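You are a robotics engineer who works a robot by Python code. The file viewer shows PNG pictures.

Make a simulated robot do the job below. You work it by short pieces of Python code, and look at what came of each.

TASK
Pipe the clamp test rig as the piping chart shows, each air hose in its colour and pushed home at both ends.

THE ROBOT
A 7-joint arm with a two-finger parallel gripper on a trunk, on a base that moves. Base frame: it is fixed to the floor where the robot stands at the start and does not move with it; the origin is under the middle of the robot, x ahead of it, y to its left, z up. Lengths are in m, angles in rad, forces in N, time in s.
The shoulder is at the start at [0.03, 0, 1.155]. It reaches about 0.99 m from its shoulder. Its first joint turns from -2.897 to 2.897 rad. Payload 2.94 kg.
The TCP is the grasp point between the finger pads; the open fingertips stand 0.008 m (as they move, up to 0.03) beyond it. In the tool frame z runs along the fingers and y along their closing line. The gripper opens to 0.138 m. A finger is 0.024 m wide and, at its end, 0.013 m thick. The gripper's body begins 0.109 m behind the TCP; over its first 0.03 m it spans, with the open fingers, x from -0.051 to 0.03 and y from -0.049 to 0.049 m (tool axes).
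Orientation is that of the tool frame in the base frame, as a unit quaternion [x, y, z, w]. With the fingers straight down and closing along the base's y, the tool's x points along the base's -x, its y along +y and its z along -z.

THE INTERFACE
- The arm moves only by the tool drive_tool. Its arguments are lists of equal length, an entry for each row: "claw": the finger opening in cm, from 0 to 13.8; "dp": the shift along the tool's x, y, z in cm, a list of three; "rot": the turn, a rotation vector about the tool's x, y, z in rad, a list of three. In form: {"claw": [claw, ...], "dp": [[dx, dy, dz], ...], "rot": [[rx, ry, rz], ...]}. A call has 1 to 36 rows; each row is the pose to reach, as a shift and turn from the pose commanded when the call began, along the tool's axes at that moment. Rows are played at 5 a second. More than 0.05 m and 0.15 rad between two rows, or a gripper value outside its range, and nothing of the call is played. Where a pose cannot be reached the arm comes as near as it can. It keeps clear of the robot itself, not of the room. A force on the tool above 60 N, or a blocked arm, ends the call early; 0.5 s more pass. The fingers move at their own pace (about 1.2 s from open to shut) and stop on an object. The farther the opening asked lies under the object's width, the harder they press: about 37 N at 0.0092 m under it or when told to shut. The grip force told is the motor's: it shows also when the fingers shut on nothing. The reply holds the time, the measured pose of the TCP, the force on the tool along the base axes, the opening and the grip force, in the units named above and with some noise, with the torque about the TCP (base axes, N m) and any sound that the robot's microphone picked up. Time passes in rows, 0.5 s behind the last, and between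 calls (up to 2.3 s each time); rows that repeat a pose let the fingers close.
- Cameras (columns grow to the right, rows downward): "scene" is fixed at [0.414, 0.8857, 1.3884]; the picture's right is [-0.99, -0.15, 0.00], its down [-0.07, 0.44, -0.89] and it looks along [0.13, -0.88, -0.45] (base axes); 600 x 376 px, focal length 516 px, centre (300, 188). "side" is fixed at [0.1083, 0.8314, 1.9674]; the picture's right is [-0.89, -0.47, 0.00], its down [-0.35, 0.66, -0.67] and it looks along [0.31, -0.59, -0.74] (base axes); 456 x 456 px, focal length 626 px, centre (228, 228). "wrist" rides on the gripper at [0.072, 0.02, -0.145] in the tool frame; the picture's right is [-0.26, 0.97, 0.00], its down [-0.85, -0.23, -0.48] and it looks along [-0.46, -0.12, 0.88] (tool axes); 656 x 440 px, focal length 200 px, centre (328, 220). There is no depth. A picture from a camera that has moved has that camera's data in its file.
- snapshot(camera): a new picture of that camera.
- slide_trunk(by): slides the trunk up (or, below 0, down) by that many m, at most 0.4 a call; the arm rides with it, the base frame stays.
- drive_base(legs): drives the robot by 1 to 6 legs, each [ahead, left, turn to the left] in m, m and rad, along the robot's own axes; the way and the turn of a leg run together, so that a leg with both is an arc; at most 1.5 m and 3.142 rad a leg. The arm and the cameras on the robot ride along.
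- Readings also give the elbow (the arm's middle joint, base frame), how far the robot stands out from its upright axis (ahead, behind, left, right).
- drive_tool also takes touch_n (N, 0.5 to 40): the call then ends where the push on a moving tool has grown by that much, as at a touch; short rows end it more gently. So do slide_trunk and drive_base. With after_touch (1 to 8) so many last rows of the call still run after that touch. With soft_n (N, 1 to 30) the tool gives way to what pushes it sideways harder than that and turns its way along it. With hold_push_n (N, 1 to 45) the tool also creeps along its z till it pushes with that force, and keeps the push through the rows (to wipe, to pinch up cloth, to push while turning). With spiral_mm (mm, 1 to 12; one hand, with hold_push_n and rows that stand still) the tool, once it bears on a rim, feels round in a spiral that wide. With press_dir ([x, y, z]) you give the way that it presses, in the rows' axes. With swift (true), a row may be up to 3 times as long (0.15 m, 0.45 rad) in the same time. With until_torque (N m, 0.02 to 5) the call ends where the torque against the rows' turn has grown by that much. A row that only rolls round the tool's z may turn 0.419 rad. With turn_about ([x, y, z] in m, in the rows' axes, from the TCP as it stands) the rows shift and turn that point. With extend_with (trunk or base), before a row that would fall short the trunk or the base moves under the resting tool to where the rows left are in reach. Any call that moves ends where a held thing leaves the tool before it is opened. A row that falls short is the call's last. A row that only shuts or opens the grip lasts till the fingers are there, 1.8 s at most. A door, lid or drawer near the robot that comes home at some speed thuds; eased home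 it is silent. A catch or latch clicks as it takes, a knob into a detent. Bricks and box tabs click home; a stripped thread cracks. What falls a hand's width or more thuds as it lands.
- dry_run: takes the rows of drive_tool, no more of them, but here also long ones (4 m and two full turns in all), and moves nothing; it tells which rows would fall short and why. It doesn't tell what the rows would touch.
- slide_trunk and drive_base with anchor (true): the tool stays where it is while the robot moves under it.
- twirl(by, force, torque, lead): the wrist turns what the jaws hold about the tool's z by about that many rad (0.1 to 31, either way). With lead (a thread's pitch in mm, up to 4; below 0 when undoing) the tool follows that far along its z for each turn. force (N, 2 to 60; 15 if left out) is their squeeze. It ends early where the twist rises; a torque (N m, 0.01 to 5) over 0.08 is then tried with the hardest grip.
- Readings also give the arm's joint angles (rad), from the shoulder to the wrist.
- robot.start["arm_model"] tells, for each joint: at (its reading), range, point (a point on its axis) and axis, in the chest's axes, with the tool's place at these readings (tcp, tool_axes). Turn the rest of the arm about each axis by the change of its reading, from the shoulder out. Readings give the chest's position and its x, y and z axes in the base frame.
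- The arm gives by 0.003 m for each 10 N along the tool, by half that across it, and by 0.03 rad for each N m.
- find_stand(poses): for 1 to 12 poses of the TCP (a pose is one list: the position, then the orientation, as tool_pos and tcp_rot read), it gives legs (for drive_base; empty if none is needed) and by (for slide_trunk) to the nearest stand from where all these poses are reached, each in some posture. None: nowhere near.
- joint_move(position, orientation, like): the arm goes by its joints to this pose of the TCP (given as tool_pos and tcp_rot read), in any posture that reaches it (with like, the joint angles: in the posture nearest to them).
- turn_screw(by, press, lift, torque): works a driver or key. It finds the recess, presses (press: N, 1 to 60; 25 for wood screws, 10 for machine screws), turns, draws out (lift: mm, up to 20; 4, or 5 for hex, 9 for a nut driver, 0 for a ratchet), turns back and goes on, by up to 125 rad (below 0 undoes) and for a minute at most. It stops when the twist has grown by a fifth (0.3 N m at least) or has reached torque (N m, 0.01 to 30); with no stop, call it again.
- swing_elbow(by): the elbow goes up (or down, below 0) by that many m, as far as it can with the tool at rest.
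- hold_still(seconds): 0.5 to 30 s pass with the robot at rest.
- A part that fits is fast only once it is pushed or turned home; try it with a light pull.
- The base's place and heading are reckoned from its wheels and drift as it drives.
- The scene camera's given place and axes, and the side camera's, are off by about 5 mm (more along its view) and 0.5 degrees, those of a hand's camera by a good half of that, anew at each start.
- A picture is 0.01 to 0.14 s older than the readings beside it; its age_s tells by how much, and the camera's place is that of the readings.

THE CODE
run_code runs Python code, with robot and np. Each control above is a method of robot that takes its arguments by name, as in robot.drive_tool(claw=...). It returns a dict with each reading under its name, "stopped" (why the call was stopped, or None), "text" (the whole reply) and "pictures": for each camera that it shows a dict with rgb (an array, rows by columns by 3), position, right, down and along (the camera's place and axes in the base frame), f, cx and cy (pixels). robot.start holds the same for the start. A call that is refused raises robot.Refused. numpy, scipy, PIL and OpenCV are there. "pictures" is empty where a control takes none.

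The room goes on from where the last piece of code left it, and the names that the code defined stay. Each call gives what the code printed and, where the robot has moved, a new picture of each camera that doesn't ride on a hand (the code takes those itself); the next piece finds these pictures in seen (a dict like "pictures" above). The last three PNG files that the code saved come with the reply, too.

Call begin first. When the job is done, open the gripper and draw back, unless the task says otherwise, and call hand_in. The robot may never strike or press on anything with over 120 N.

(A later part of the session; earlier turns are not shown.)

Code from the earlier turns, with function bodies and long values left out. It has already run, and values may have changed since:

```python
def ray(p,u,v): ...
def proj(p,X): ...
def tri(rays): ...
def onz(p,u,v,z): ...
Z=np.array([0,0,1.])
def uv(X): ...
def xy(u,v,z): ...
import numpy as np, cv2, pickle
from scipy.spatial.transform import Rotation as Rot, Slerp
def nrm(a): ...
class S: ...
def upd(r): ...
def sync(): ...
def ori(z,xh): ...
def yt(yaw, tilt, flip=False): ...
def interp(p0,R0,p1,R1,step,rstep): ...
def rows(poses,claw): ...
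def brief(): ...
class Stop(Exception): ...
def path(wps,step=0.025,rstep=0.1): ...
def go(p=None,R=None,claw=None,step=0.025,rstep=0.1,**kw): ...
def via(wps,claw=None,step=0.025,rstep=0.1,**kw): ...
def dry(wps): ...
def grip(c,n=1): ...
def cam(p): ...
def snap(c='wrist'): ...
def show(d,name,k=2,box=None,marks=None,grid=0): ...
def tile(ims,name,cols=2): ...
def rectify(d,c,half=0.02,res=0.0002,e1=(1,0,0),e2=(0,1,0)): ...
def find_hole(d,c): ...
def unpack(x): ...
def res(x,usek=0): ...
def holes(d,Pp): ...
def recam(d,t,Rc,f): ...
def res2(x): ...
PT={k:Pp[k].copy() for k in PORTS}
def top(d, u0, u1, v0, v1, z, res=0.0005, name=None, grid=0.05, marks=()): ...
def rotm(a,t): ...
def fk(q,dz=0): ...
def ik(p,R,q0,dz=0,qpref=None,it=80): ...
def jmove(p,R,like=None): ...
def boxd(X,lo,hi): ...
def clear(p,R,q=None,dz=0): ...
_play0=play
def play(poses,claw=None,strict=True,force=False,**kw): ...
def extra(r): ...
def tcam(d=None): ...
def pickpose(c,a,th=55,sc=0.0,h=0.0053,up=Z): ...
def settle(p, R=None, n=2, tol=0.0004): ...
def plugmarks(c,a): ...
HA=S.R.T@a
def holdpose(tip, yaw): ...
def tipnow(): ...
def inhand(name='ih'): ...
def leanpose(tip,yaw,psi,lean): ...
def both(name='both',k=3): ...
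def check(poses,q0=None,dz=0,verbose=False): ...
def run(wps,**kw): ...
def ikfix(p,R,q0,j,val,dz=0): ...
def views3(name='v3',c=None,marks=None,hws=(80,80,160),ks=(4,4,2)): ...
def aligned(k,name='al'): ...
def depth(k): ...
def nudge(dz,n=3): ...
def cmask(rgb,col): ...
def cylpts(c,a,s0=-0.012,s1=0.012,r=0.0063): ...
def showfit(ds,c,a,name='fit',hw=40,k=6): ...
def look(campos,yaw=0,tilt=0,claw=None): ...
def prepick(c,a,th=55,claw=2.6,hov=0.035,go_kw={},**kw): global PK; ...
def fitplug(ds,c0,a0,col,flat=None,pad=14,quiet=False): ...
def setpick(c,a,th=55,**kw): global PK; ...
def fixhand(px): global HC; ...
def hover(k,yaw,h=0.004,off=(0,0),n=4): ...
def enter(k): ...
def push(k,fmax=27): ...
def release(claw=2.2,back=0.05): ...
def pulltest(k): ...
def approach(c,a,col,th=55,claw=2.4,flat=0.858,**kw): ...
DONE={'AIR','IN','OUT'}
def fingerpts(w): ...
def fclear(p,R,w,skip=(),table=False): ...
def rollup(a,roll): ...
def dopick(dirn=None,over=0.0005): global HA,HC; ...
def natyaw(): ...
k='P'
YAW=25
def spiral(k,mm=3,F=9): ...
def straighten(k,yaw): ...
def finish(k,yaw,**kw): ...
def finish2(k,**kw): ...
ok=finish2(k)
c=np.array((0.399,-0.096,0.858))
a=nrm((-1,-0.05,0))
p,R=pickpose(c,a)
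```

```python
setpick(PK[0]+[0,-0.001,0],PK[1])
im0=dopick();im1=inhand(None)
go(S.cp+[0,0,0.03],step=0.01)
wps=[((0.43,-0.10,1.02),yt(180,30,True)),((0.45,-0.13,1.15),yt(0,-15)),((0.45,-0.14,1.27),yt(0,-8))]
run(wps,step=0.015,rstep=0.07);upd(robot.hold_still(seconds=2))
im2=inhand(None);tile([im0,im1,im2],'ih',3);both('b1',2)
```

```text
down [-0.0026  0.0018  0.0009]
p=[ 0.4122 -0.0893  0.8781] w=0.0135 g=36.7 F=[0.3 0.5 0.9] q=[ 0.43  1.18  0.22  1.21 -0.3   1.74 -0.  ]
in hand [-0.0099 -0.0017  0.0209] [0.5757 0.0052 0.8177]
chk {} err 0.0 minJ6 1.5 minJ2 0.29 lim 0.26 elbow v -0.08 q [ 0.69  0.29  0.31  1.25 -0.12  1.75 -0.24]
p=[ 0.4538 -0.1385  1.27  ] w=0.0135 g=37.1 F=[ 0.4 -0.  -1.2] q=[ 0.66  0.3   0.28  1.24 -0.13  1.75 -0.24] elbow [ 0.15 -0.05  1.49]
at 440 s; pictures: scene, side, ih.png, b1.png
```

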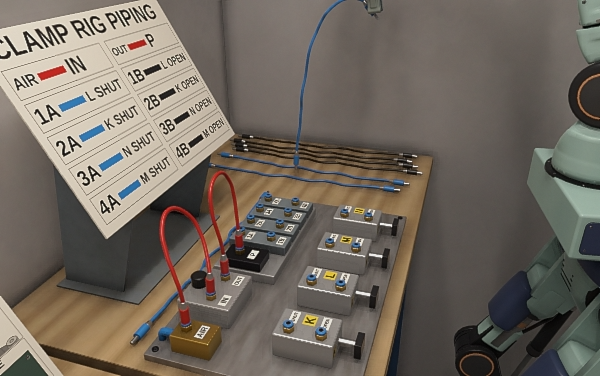

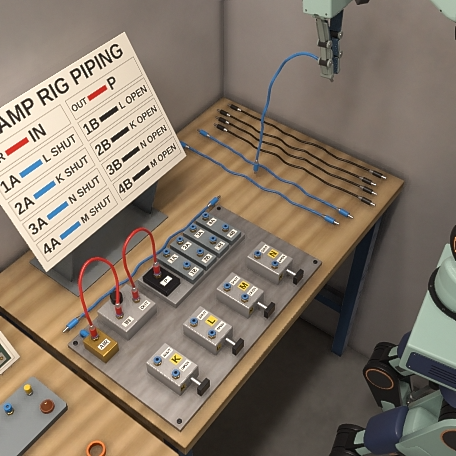

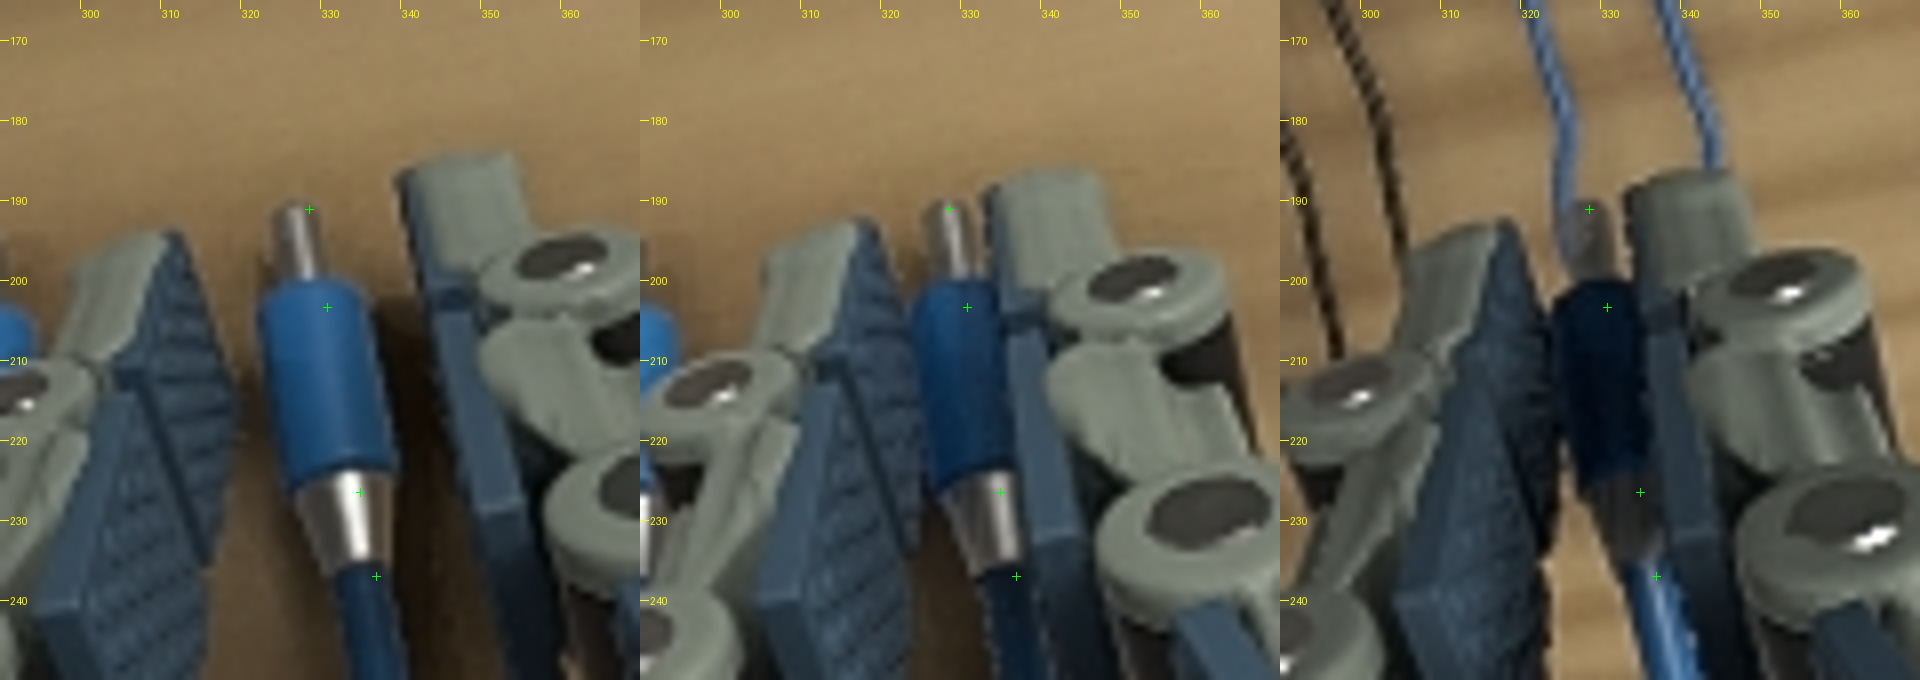

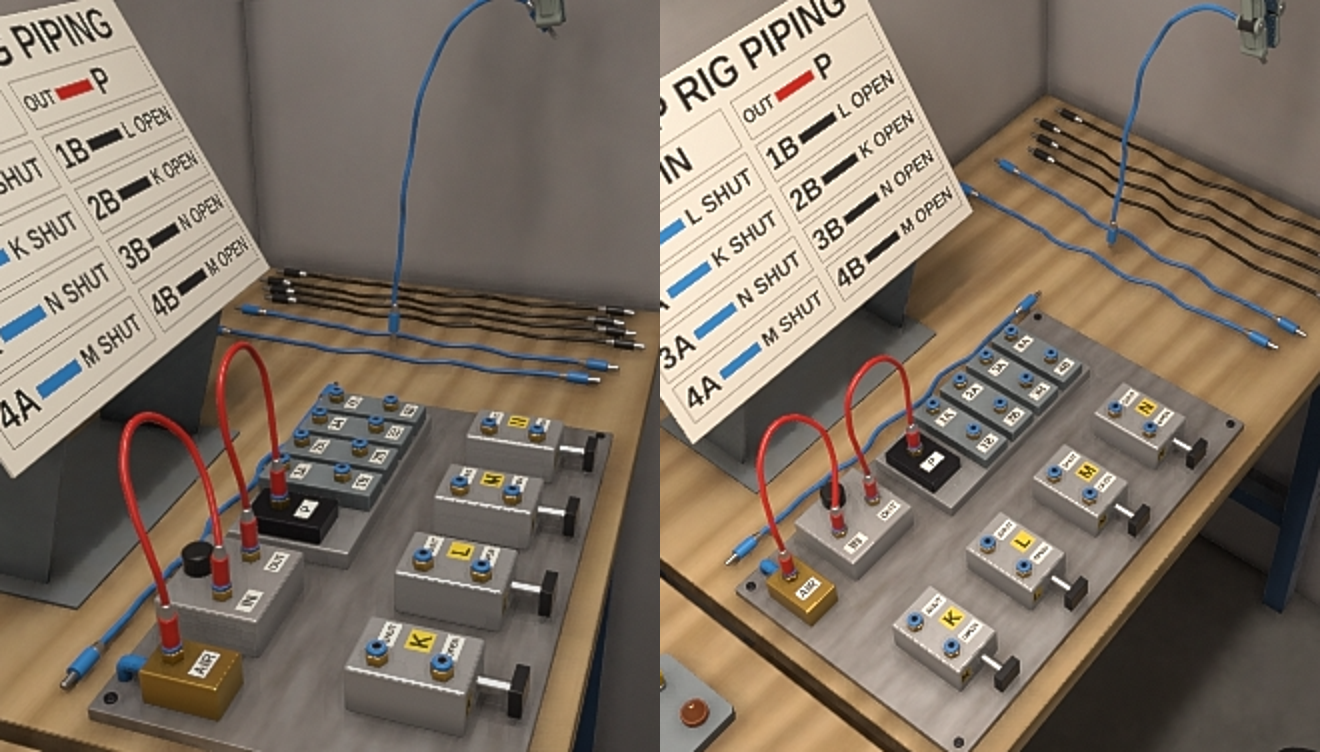

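```python
fixhand((328.4,190.2))
k='LS';YAW=-45
wps=[((0.47,0.02,1.24),yt(-45,0)),((0.47,0.17,1.15),yt(-60,15)),holdpose((0.452,0.30,1.0),-55),holdpose(PT[k]+[0,0,0.025],YAW)]
run(wps,step=0.012,rstep=0.06);hover(k,YAW)
d=aligned(k);both('b1',2)
```

```text
HC [-0.009   0.0005  0.0213]
chk {} err 0.0 minJ6 1.21 minJ2 0.15 lim 0.29 elbow v -0.05 q [-0.52  0.7   0.41  1.66 -0.94  1.21  2.34]
  !! off target [ 0.0021  0.0027 -0.0054] 0.005513105959929329
Traceback (most recent call last):
  File "code68", line 5, in <module>
    run(wps,step=0.012,rstep=0.06);hover(k,YAW)
    ~~~^^^^^^^^^^^^^^^^^^^^^^^^^^^
  File "code30", line 10, in run
    check(path(wps),verbose=True);r=via(wps,**kw);print(brief(),'elbow',np.round(uv(S.r['elbow']),2));return r
                                    ~~~^^^^^^^^^^
  File "code17", line 35, in play
    r=_play0(poses[i:i+15],None,strict)
Stop: off target p=[0.4346 0.3342 0.9731] w=0.0135 g=36.6 F=[0.8 0.1 0.4] q=[-0.52  0.72  0.42  1.66 -0.94  1.22  2.35]
at 454 s; pictures: scene, side
```

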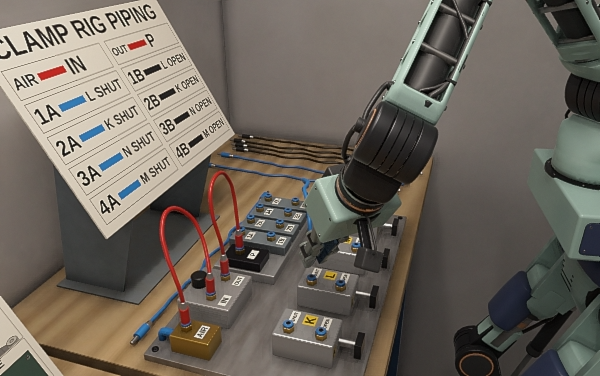

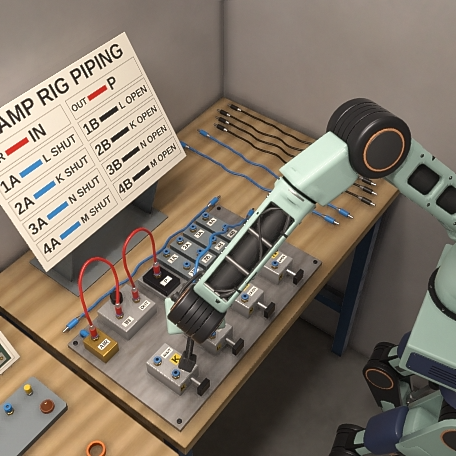

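```python
def _play0(poses,claw=None,strict=True,blend=0.0,**kw):
    if claw is not None: S.claw=claw
    i=0
    while i<len(poses):
        ch=[]
        for p,R in poses[i:i+36]:
            if ch and np.linalg.norm(Rot.from_matrix(S.cR.T@R).as_rotvec())>2.8: break
            ch.append((p,R))
        i+=len(ch)
        r=upd(robot.drive_tool(**rows(ch,S.claw),**kw))
        e=extra(r)
        if e and 'as much as was asked' not in e: print('  >>',e)
        if r['stopped']:
            sync()
            if strict: raise Stop(str(r['stopped'])+' '+brief())
            return r
        S.cp,S.cR=ch[-1][0].copy(),ch[-1][1].copy()
        rv=Rot.from_matrix(S.cR.T@S.R).as_rotvec();ep=np.linalg.norm(S.p-S.cp);er=np.linalg.norm(rv)
        if ep>0.008 or er>0.04:
            print('  !! off target',S.p-S.cp,er);sync()
            if strict: raise Stop('off target '+brief())
        elif blend:
            S.cp=S.cp+blend*(S.p-S.cp);S.cR=S.cR@Rot.from_rotvec(blend*rv).as_matrix()
    return r
def play(poses,claw=None,strict=True,force=False,**kw):
    if claw is not None: S.claw=claw
    if kw: return _play0(poses,None,strict,**kw)
    for i in range(0,len(poses),15):
        if not force:
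            w,e,q,ev=check(poses[i:i+15] if i else poses)
            bad={k:round(float(v),3) for k,v in w.items() if v<(0.003 if k in('table','rig') else 0.012)}
            if bad or e>0.003 or ev<-0.26: raise Stop(f'predicted trouble {bad} ikerr {e:.4f} elbow {ev:.3f} q {np.round(q,2)} '+brief())
        r=_play0(poses[i:i+15],None,strict,blend=0.4)
        if r['stopped']: return r
        if uv(r['elbow'])[1]<-0.26: raise Stop('elbow near wall '+str(uv(r['elbow']))+brief())
    return r
hover(k,YAW);d=aligned(k);ds=views3('v3',(0.6,-0.03,0.87))
```

```text
hover tip-port [ 0.1 -0.4  5. ] mm axis [-0.1 -0.2] F=[ 0.8  0.2 -0.2]
at 456 s; pictures: scene, side, al.png, v3.png
```

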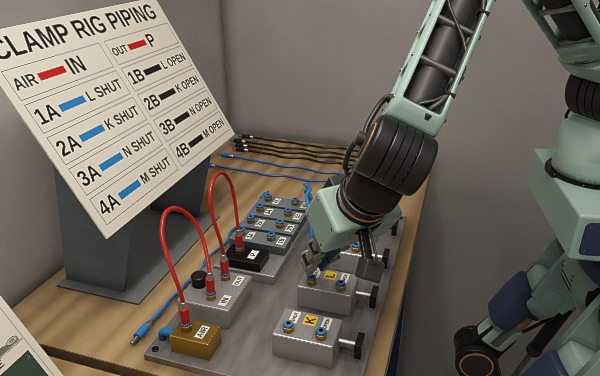

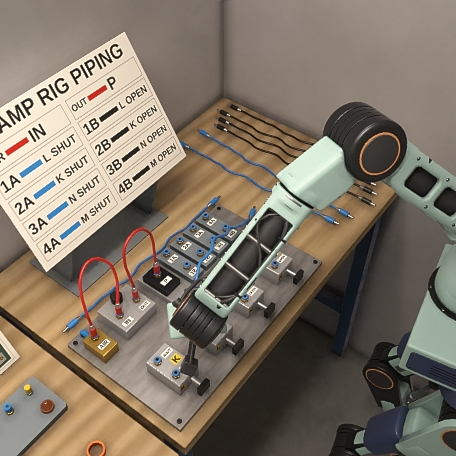

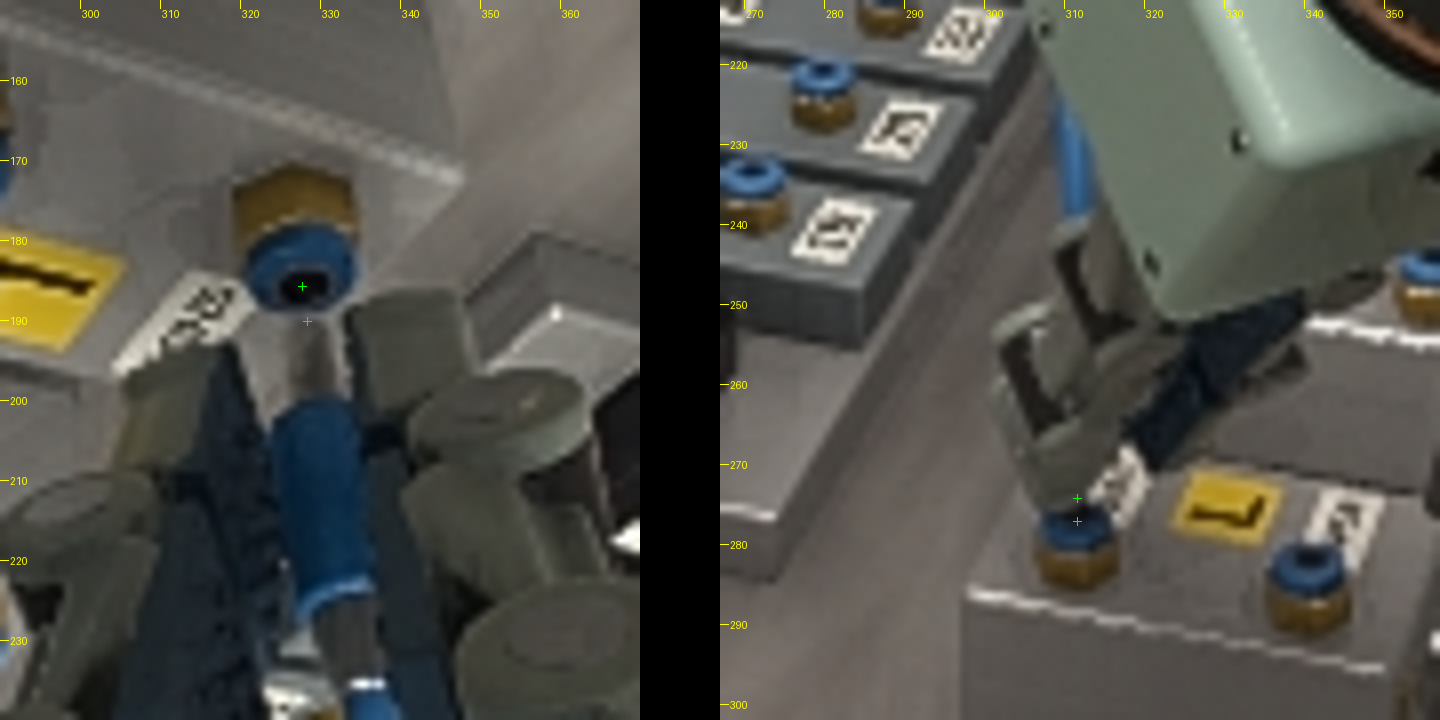

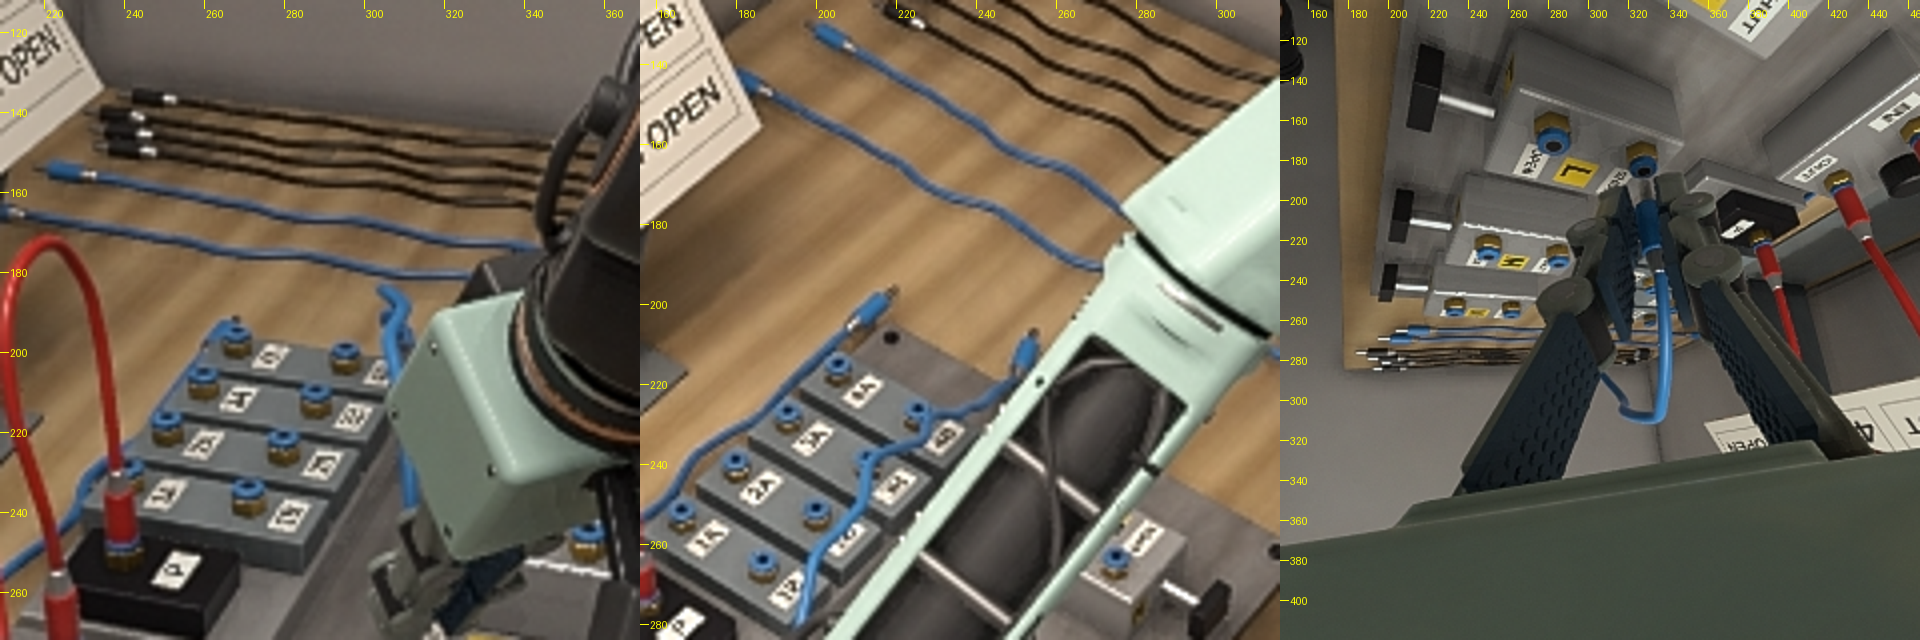

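```python
ok=finish(k,YAW)
if ok:
    run([(S.cp+[-0.02,0.0,0.06],None),((0.42,0.28,1.16),yt(-10,5))])
    d1=look((0.42,0.05,1.22),30,0);d2=look((0.55,-0.14,1.13),80,0);d3=snap('scene');d4=snap('side')
    c,a=fitplug([d1,d2,d4],(0.57,-0.045,0.862),(0.3,-0.9,-0.2),'blue');showfit([d1,d2,d3,d4],c,a);both('b1',2)
```

```text
enter tip-port [-0.4  0.  -2.1] mm axis [-0.2  0.1] F=[0.5 1.9 0.3]
ON RIM
spiral tip-port [ -0.1   0.2 -10.1] mm axis [ 0.8 -1.2] F=[-2.2  0.   0.4] the tool went since the first touch: [-0.0002, 0.0014, -0.0076] | stopped in row 3: it sank and bears again, or is held from two sides; the commanded pose is now the measured one stopped in row 3: it sank and bears again, or is held from two sides; the commanded pose is now the measured one
straight tip-port [  0.9   1.8 -10. ] mm axis [ 0.5 -0.1] F=[-1.4 -0.8  2.5]
   tip-port [ -1.    0.5 -15.4] mm axis [ 0.8 -0.5] F=[-2.1 -1.4 12.1] heard: snap
bottom tip-port [ -1.    0.4 -15.7] mm axis [ 1.1 -0.7] F=[-1.9 -1.5 17.1] SNAP
pull [0.61, -1.65, -4.97] moved -0.1 
reseat tip-port [ -0.9   0.5 -15.9] mm axis [ 1.  -0.5] F=[-3.8 -2.8 15.7] 
LS done
chk {} err 0.0 minJ6 1.16 minJ2 0.28 lim 0.64 elbow v 0.04 q [ 0.06  0.28  0.68  1.63 -0.26  1.25  1.  ]
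p=[0.421  0.2792 1.158 ] w=0.0216 g=0.0 F=[0.2 0.3 0. ] q=[ 0.07  0.28  0.67  1.63 -0.25  1.24  0.99] elbow [0.15 0.04 1.49]
fit c [ 0.5539 -0.0395  0.8577] a [ 0.3581 -0.9325 -0.0479] head -69.0 dip 2.7 score [0.79 0.63 0.58]
at 483 s; pictures: scene, side, fit.png, b1.png
```

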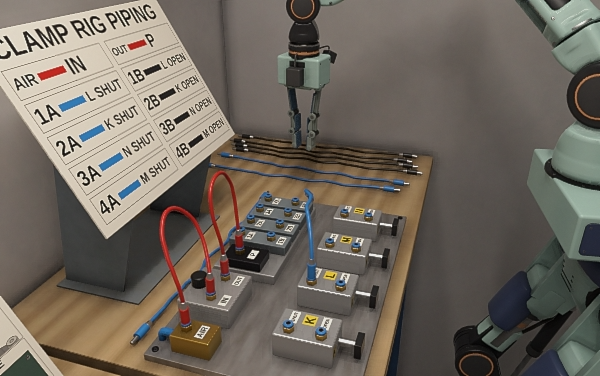

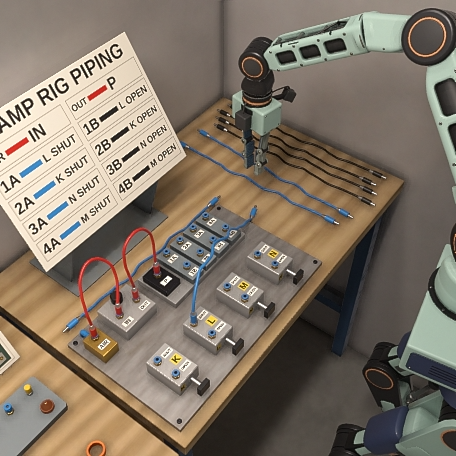

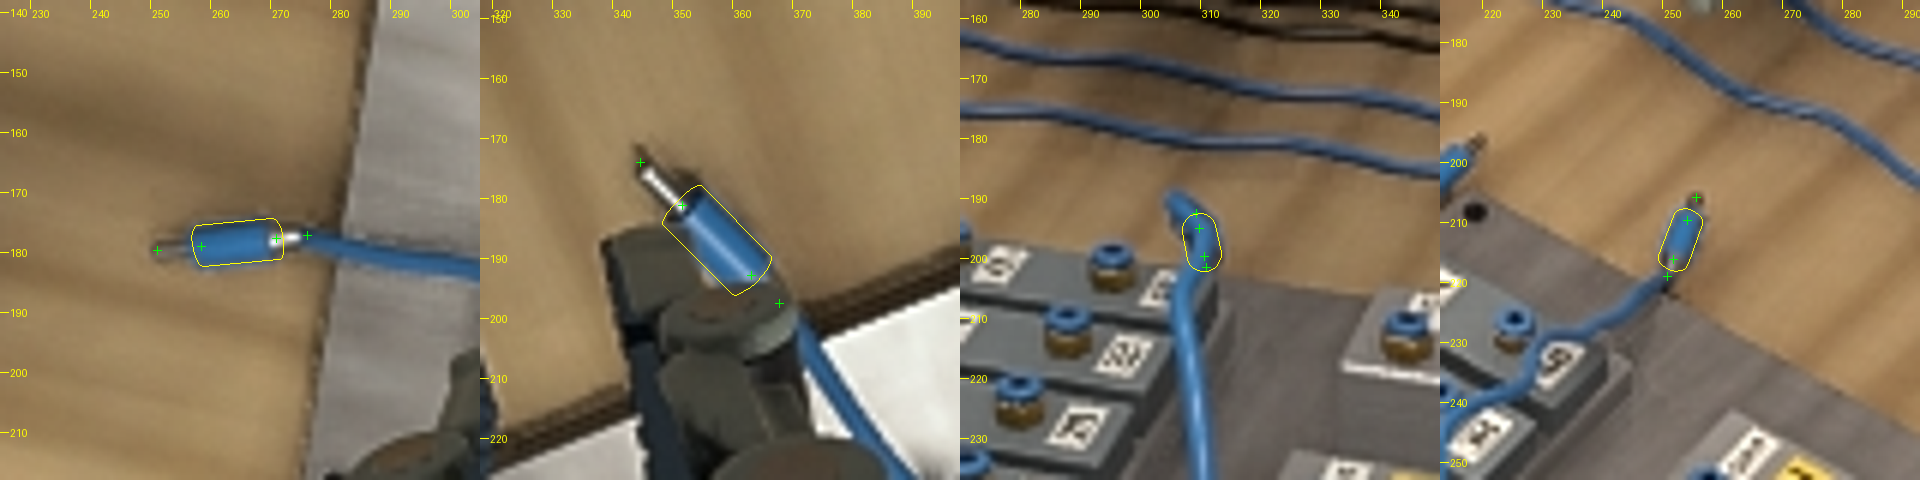

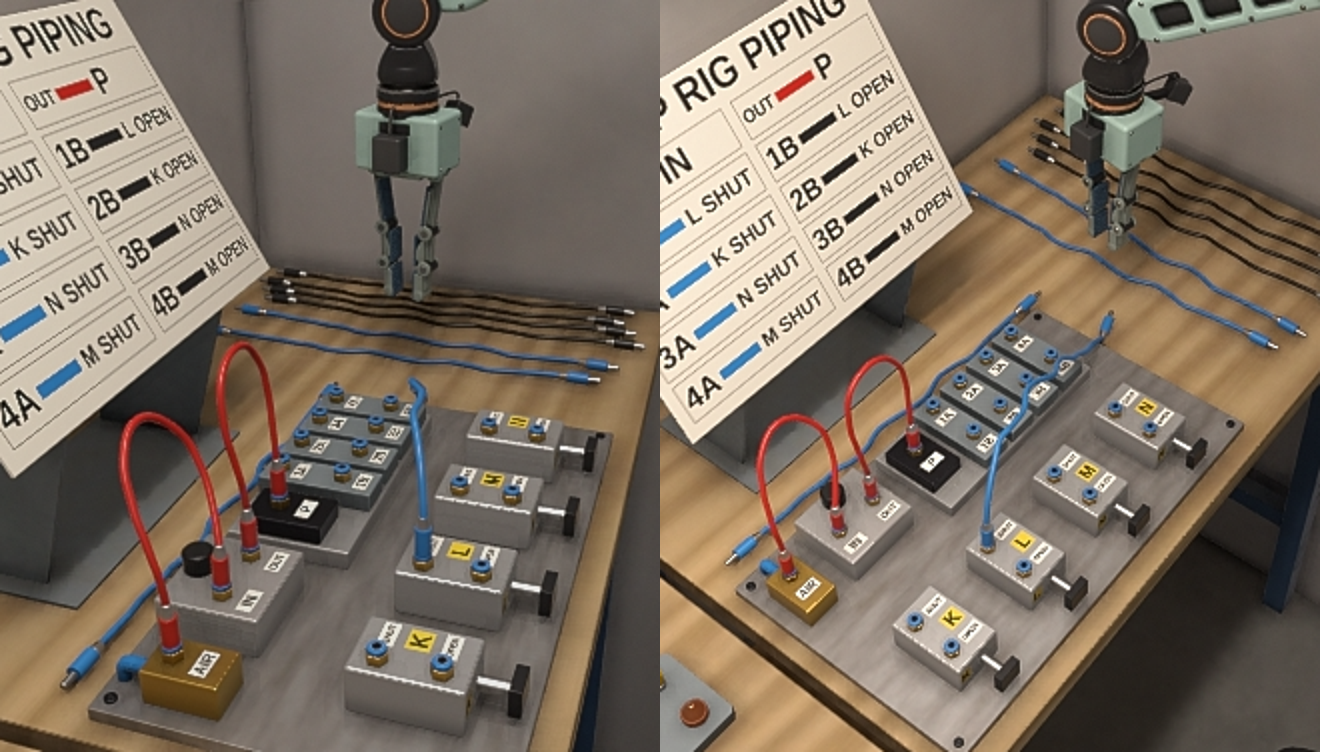

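```python
a=nrm(a*[1,1,0]);c[2]=0.858
for th in (35,40,45,50):
    p,R=pickpose(c,a,th);print(th,fclear(p,R,0.026,table=True))
TH=40
p,R=pickpose(c,a,TH)
run([(p+[0,0,0.12],R)],claw=2.8)
go(p+[0,0,0.035],force=True,step=0.015);upd(robot.hold_still(seconds=0.5));d5=snap()
c2,a2=fitplug([d5],c,a,'blue',flat=0.858,pad=6);showfit([d5,snap('scene'),snap('side')],c2,a2);both('b1',2)
```

```text
35 (0.0161, 0, 0.8527)
40 (0.0136, 0, 0.8527)
45 (0.0111, 0, 0.8527)
50 (0.0085, 0, 0.8527)
chk {} err 0.0 minJ6 1.05 minJ2 0.6 lim 0.7 elbow v -0.11 q [ 0.29  0.6   0.51  1.86 -1.17  1.11 -0.87]
p=[ 0.5516 -0.0345  1.0014] w=0.0277 g=0.1 F=[-0.3 -0.   0. ] q=[ 0.3   0.6   0.51  1.86 -1.18  1.11 -0.87] elbow [ 0.26 -0.01  1.43]
fit c [ 0.5532 -0.0386  0.858 ] a [ 0.3534 -0.9355  0.    ] head -69.3 dip -0.0 score [0.88]
at 487 s; pictures: scene, side, fit.png, b1.png
```

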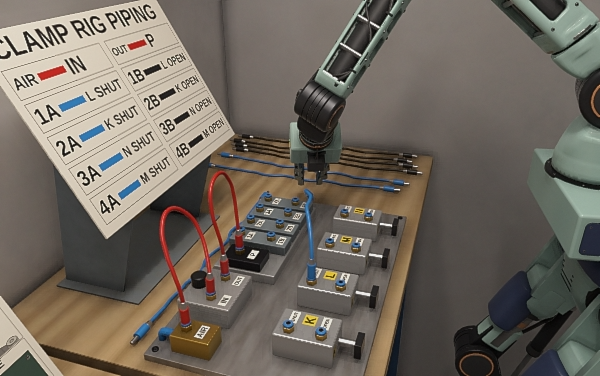

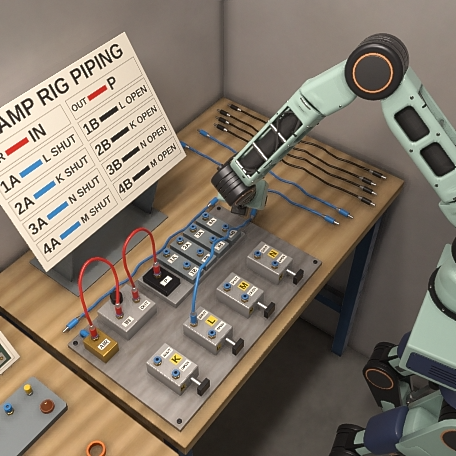

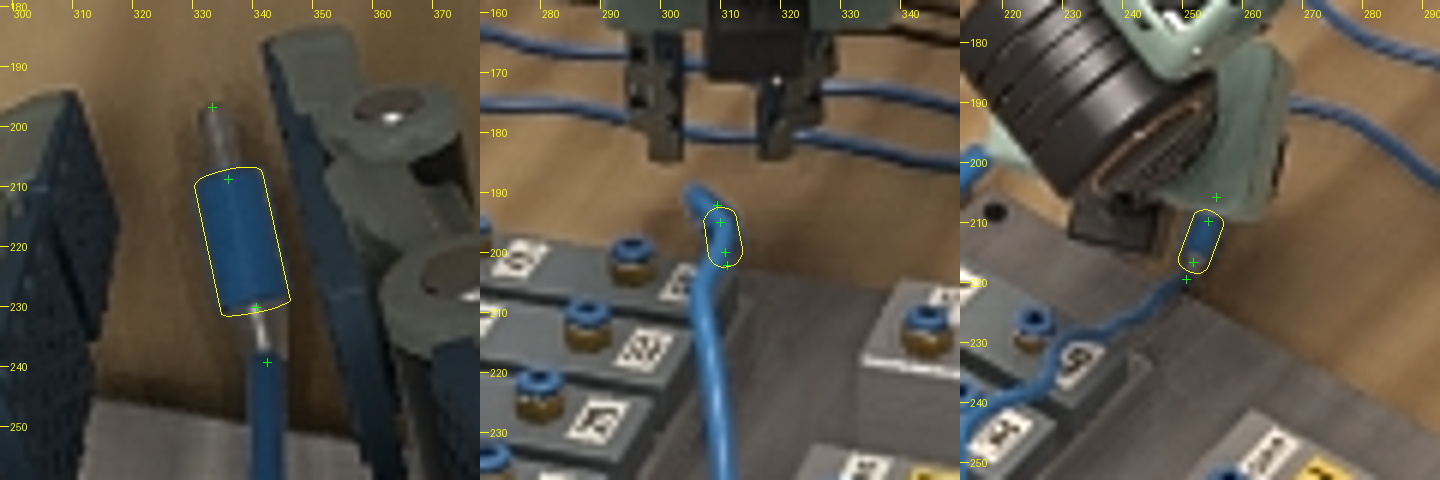

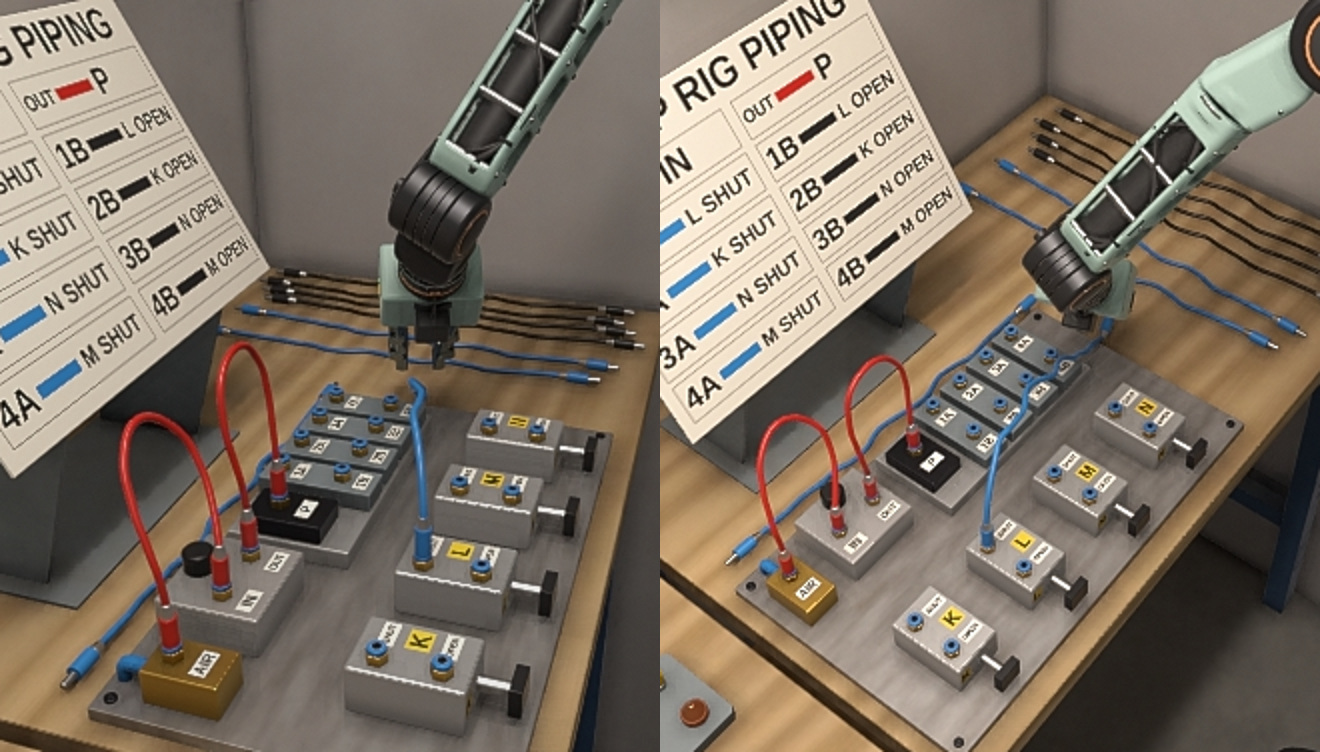

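```python
setpick((c+c2)/2,a2,47,sc=-0.002);go(PK[2]+[0,0,0.03],PK[3],claw=2.5,force=True)
im0=dopick();im1=inhand(None)
go(S.cp+[0,0.015,0.05],step=0.01,force=True);im2=inhand(None);tile([im0,im1,im2],'ih',3);print('natural yaw',natyaw())
```

```text
down [ 0.0003 -0.0015 -0.0007]
p=[ 0.5495 -0.0289  0.8782] w=0.0127 g=37.2 F=[-0.  -0.4  0.2] q=[ 0.14  0.9   0.38  1.84 -1.42  1.14 -0.52]
in hand [-0.0073 -0.0004  0.0218] [ 0.6828 -0.0043  0.7306]
natural yaw 110.61213229165615
at 495 s; pictures: scene, side, ih.png
```

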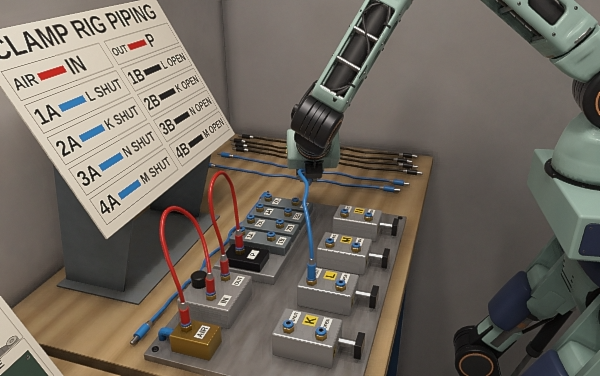

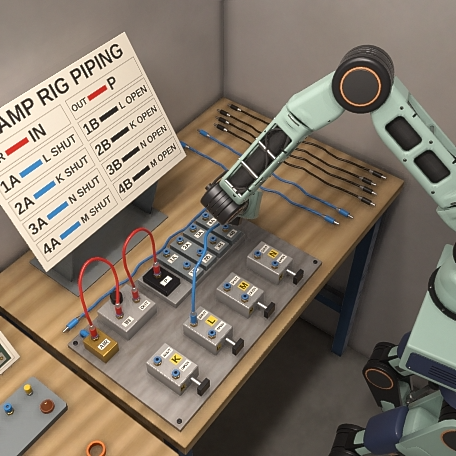

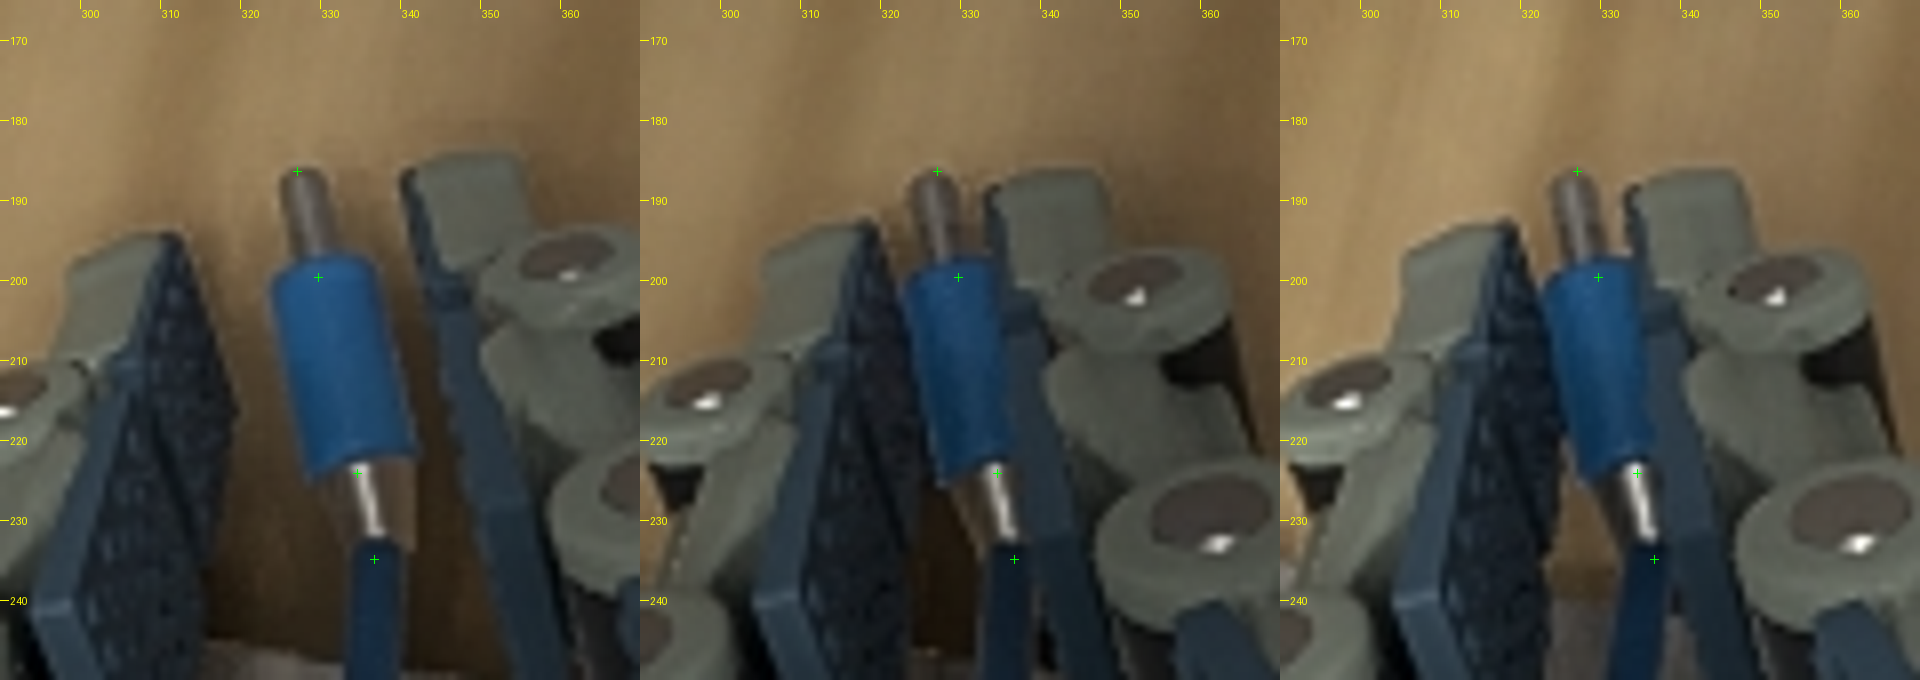

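```python
def tilthand(deg):
    global HA
    t=np.arctan2(HA[0],HA[2])-np.deg2rad(deg);HA=np.array([np.sin(t),0,np.cos(t)])
tilthand(2.5);fixhand((326.7,186.4))
k='1A';YAW=90
wps=[((0.56,0.03,1.02),yt(100,0)),holdpose((0.60,0.12,0.99),95),holdpose(PT[k]+[0,0,0.025],YAW)]
run(wps,step=0.012,rstep=0.06);hover(k,YAW)
d=aligned(k);both('b1',2);show(d,'w',2)
```

```text
HC [-0.0066 -0.      0.0221]
chk {'chart': 0.026, 'rig': 0.04} err 0.0 minJ6 0.88 minJ2 0.66 lim 0.74 elbow v -0.18 q [ 0.71  1.08  1.    1.43 -0.17  0.88 -1.41]
p=[0.6102 0.1926 0.9753] w=0.0127 g=36.9 F=[ 0.5 -0.7  0.4] q=[ 0.72  1.08  1.    1.44 -0.17  0.87 -1.42] elbow [ 0.32 -0.14  1.31]
hover tip-port [ 0.6 -0.1  2.7] mm axis [0.1 0.2] F=[-0.4 -0.4 -0.1]
at 505 s; pictures: scene, side, al.png, b1.png, w.png
```

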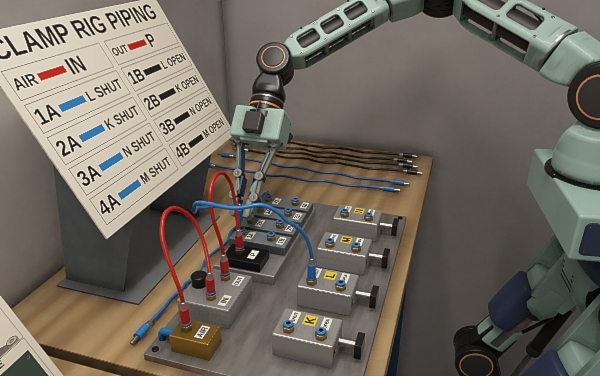

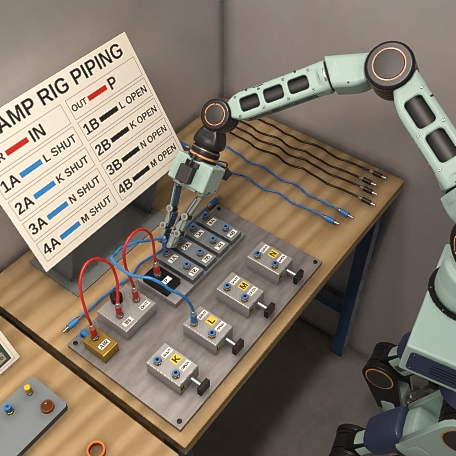

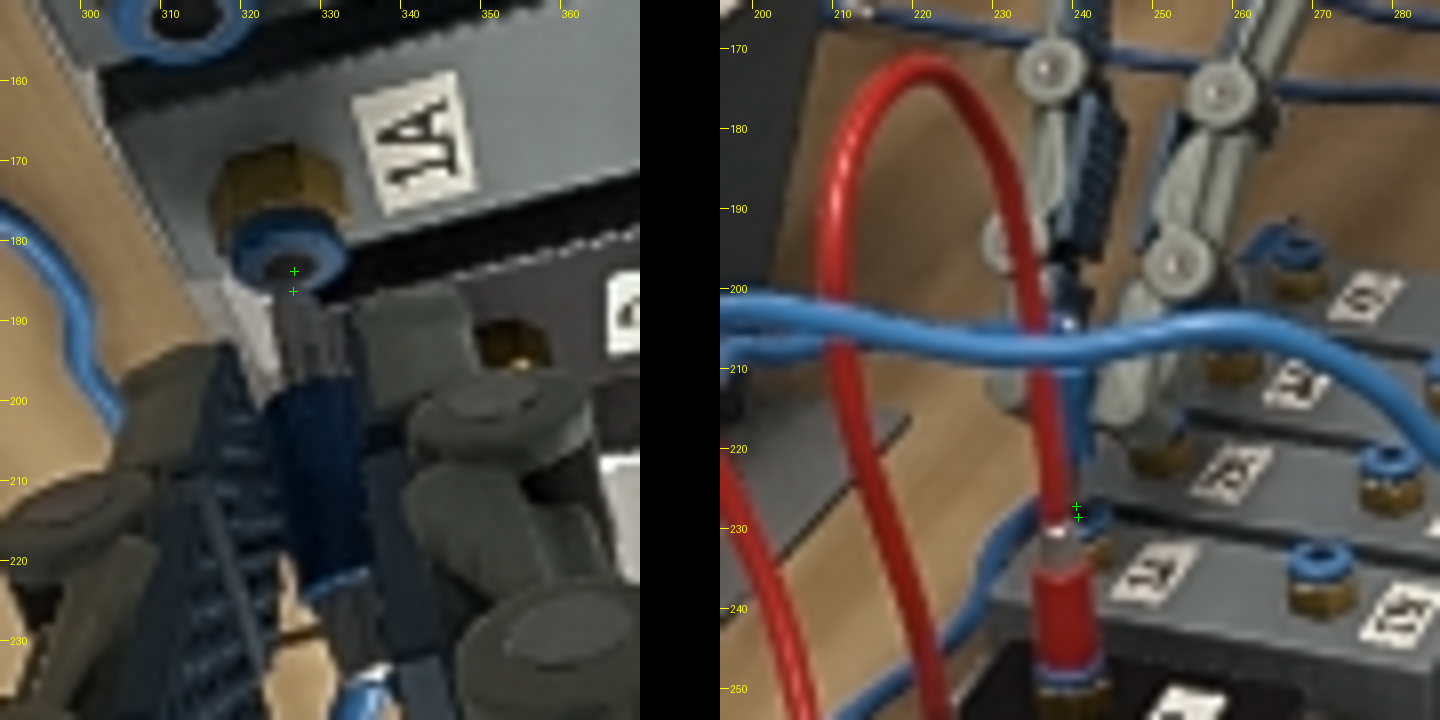

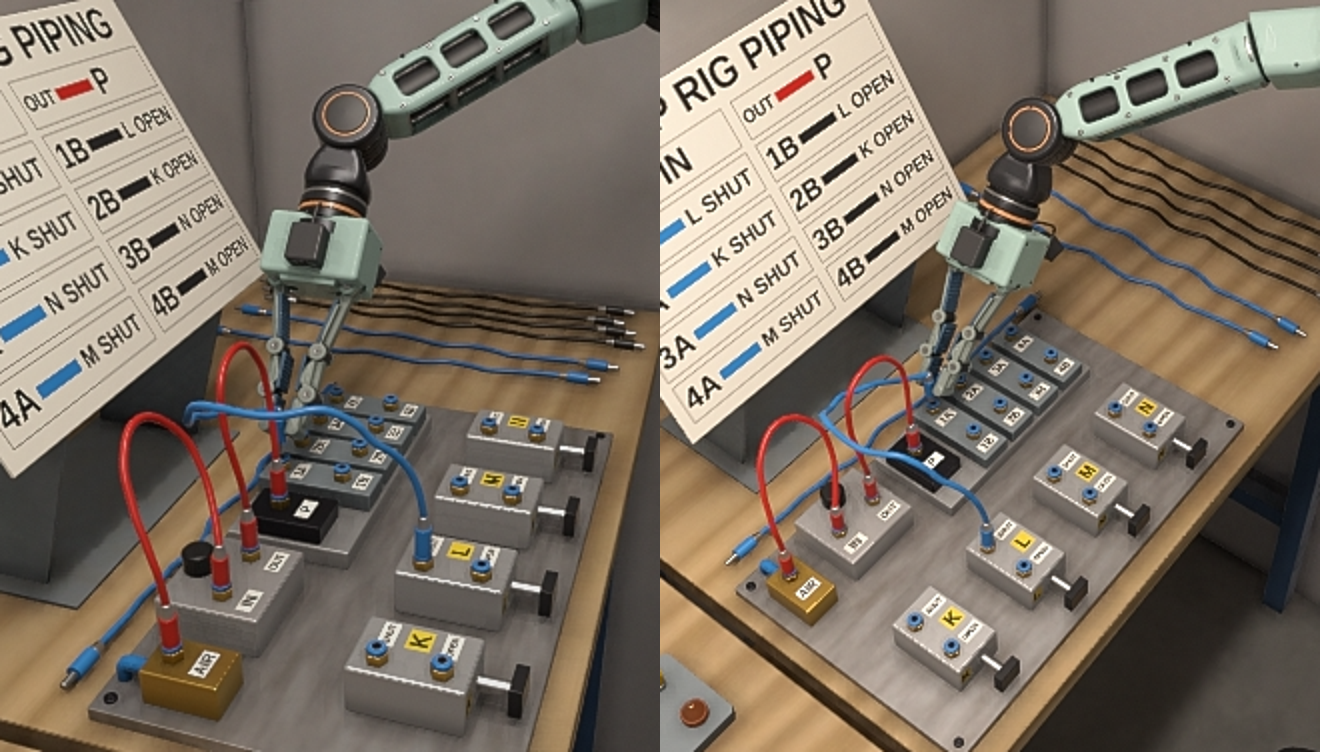

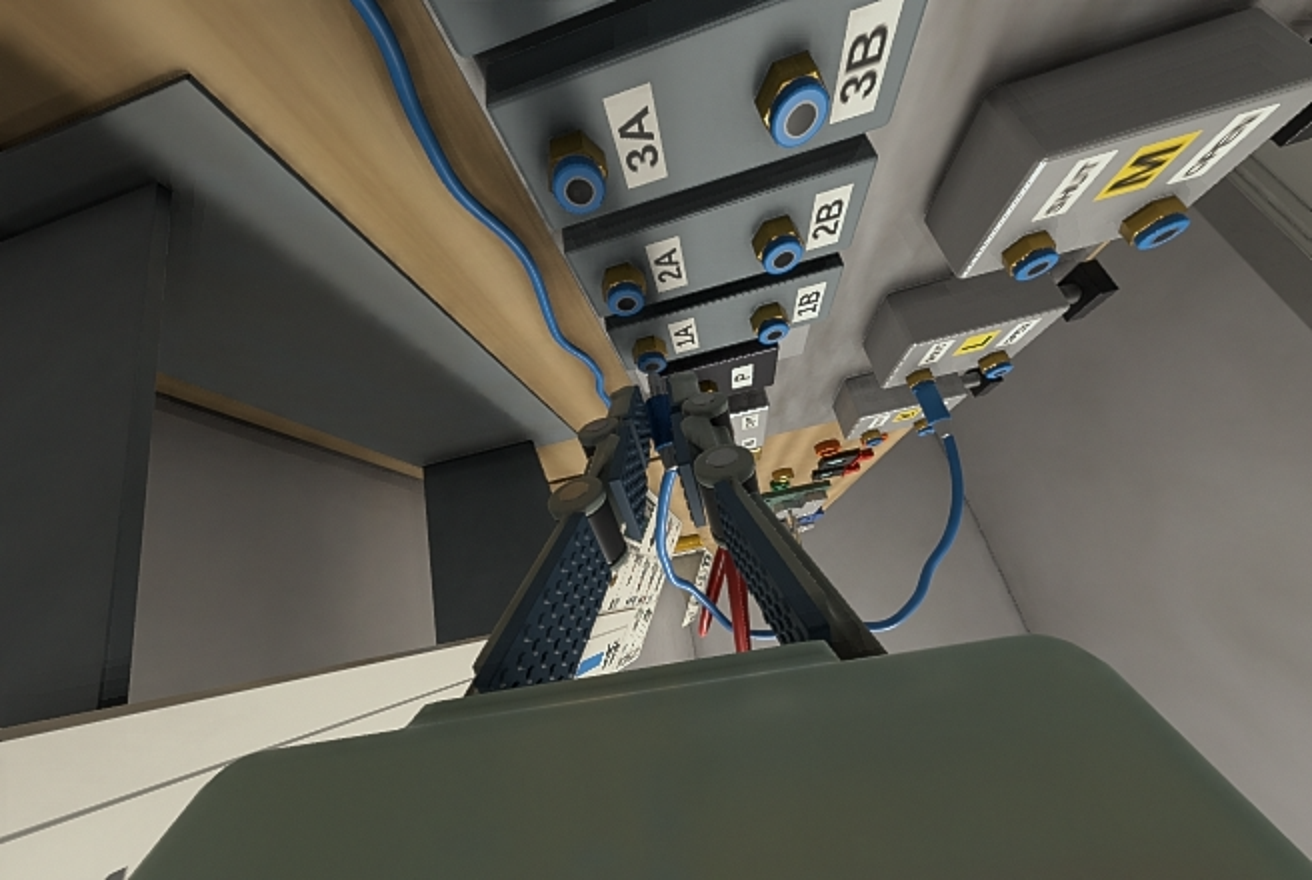

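```python
ok=finish(k,YAW)
if ok: go(S.cp+[-0.01,-0.03,0.03],force=True)
both('b1',2)
```

```text
enter tip-port [ 0.4 -1.3 -5. ] mm axis [0.1 0.1] F=[-0.4  0.2  0.2]
   tip-port [  0.2  -1.1 -10.6] mm axis [0.2 0.5] F=[-2.8  0.6  9.5] 
   tip-port [  0.   -0.7 -11.3] mm axis [0.2 0.6] F=[-1.5 -0.7 14.7] 
   tip-port [  0.9  -2.7 -13.4] mm axis [0.2 0.6] F=[-0.4  0.  12. ] heard: snap
bottom tip-port [  0.3  -0.6 -14.6] mm axis [0.2 0.9] F=[-1.3 -0.5 18.3] SNAP
pull [-0.72, -0.11, -3.86] moved 0.0 
reseat tip-port [  0.3  -0.8 -14.6] mm axis [0.2 0.5] F=[-2.2 -3.4 12.5] 
1A done
at 522 s; pictures: scene, side, b1.png
```

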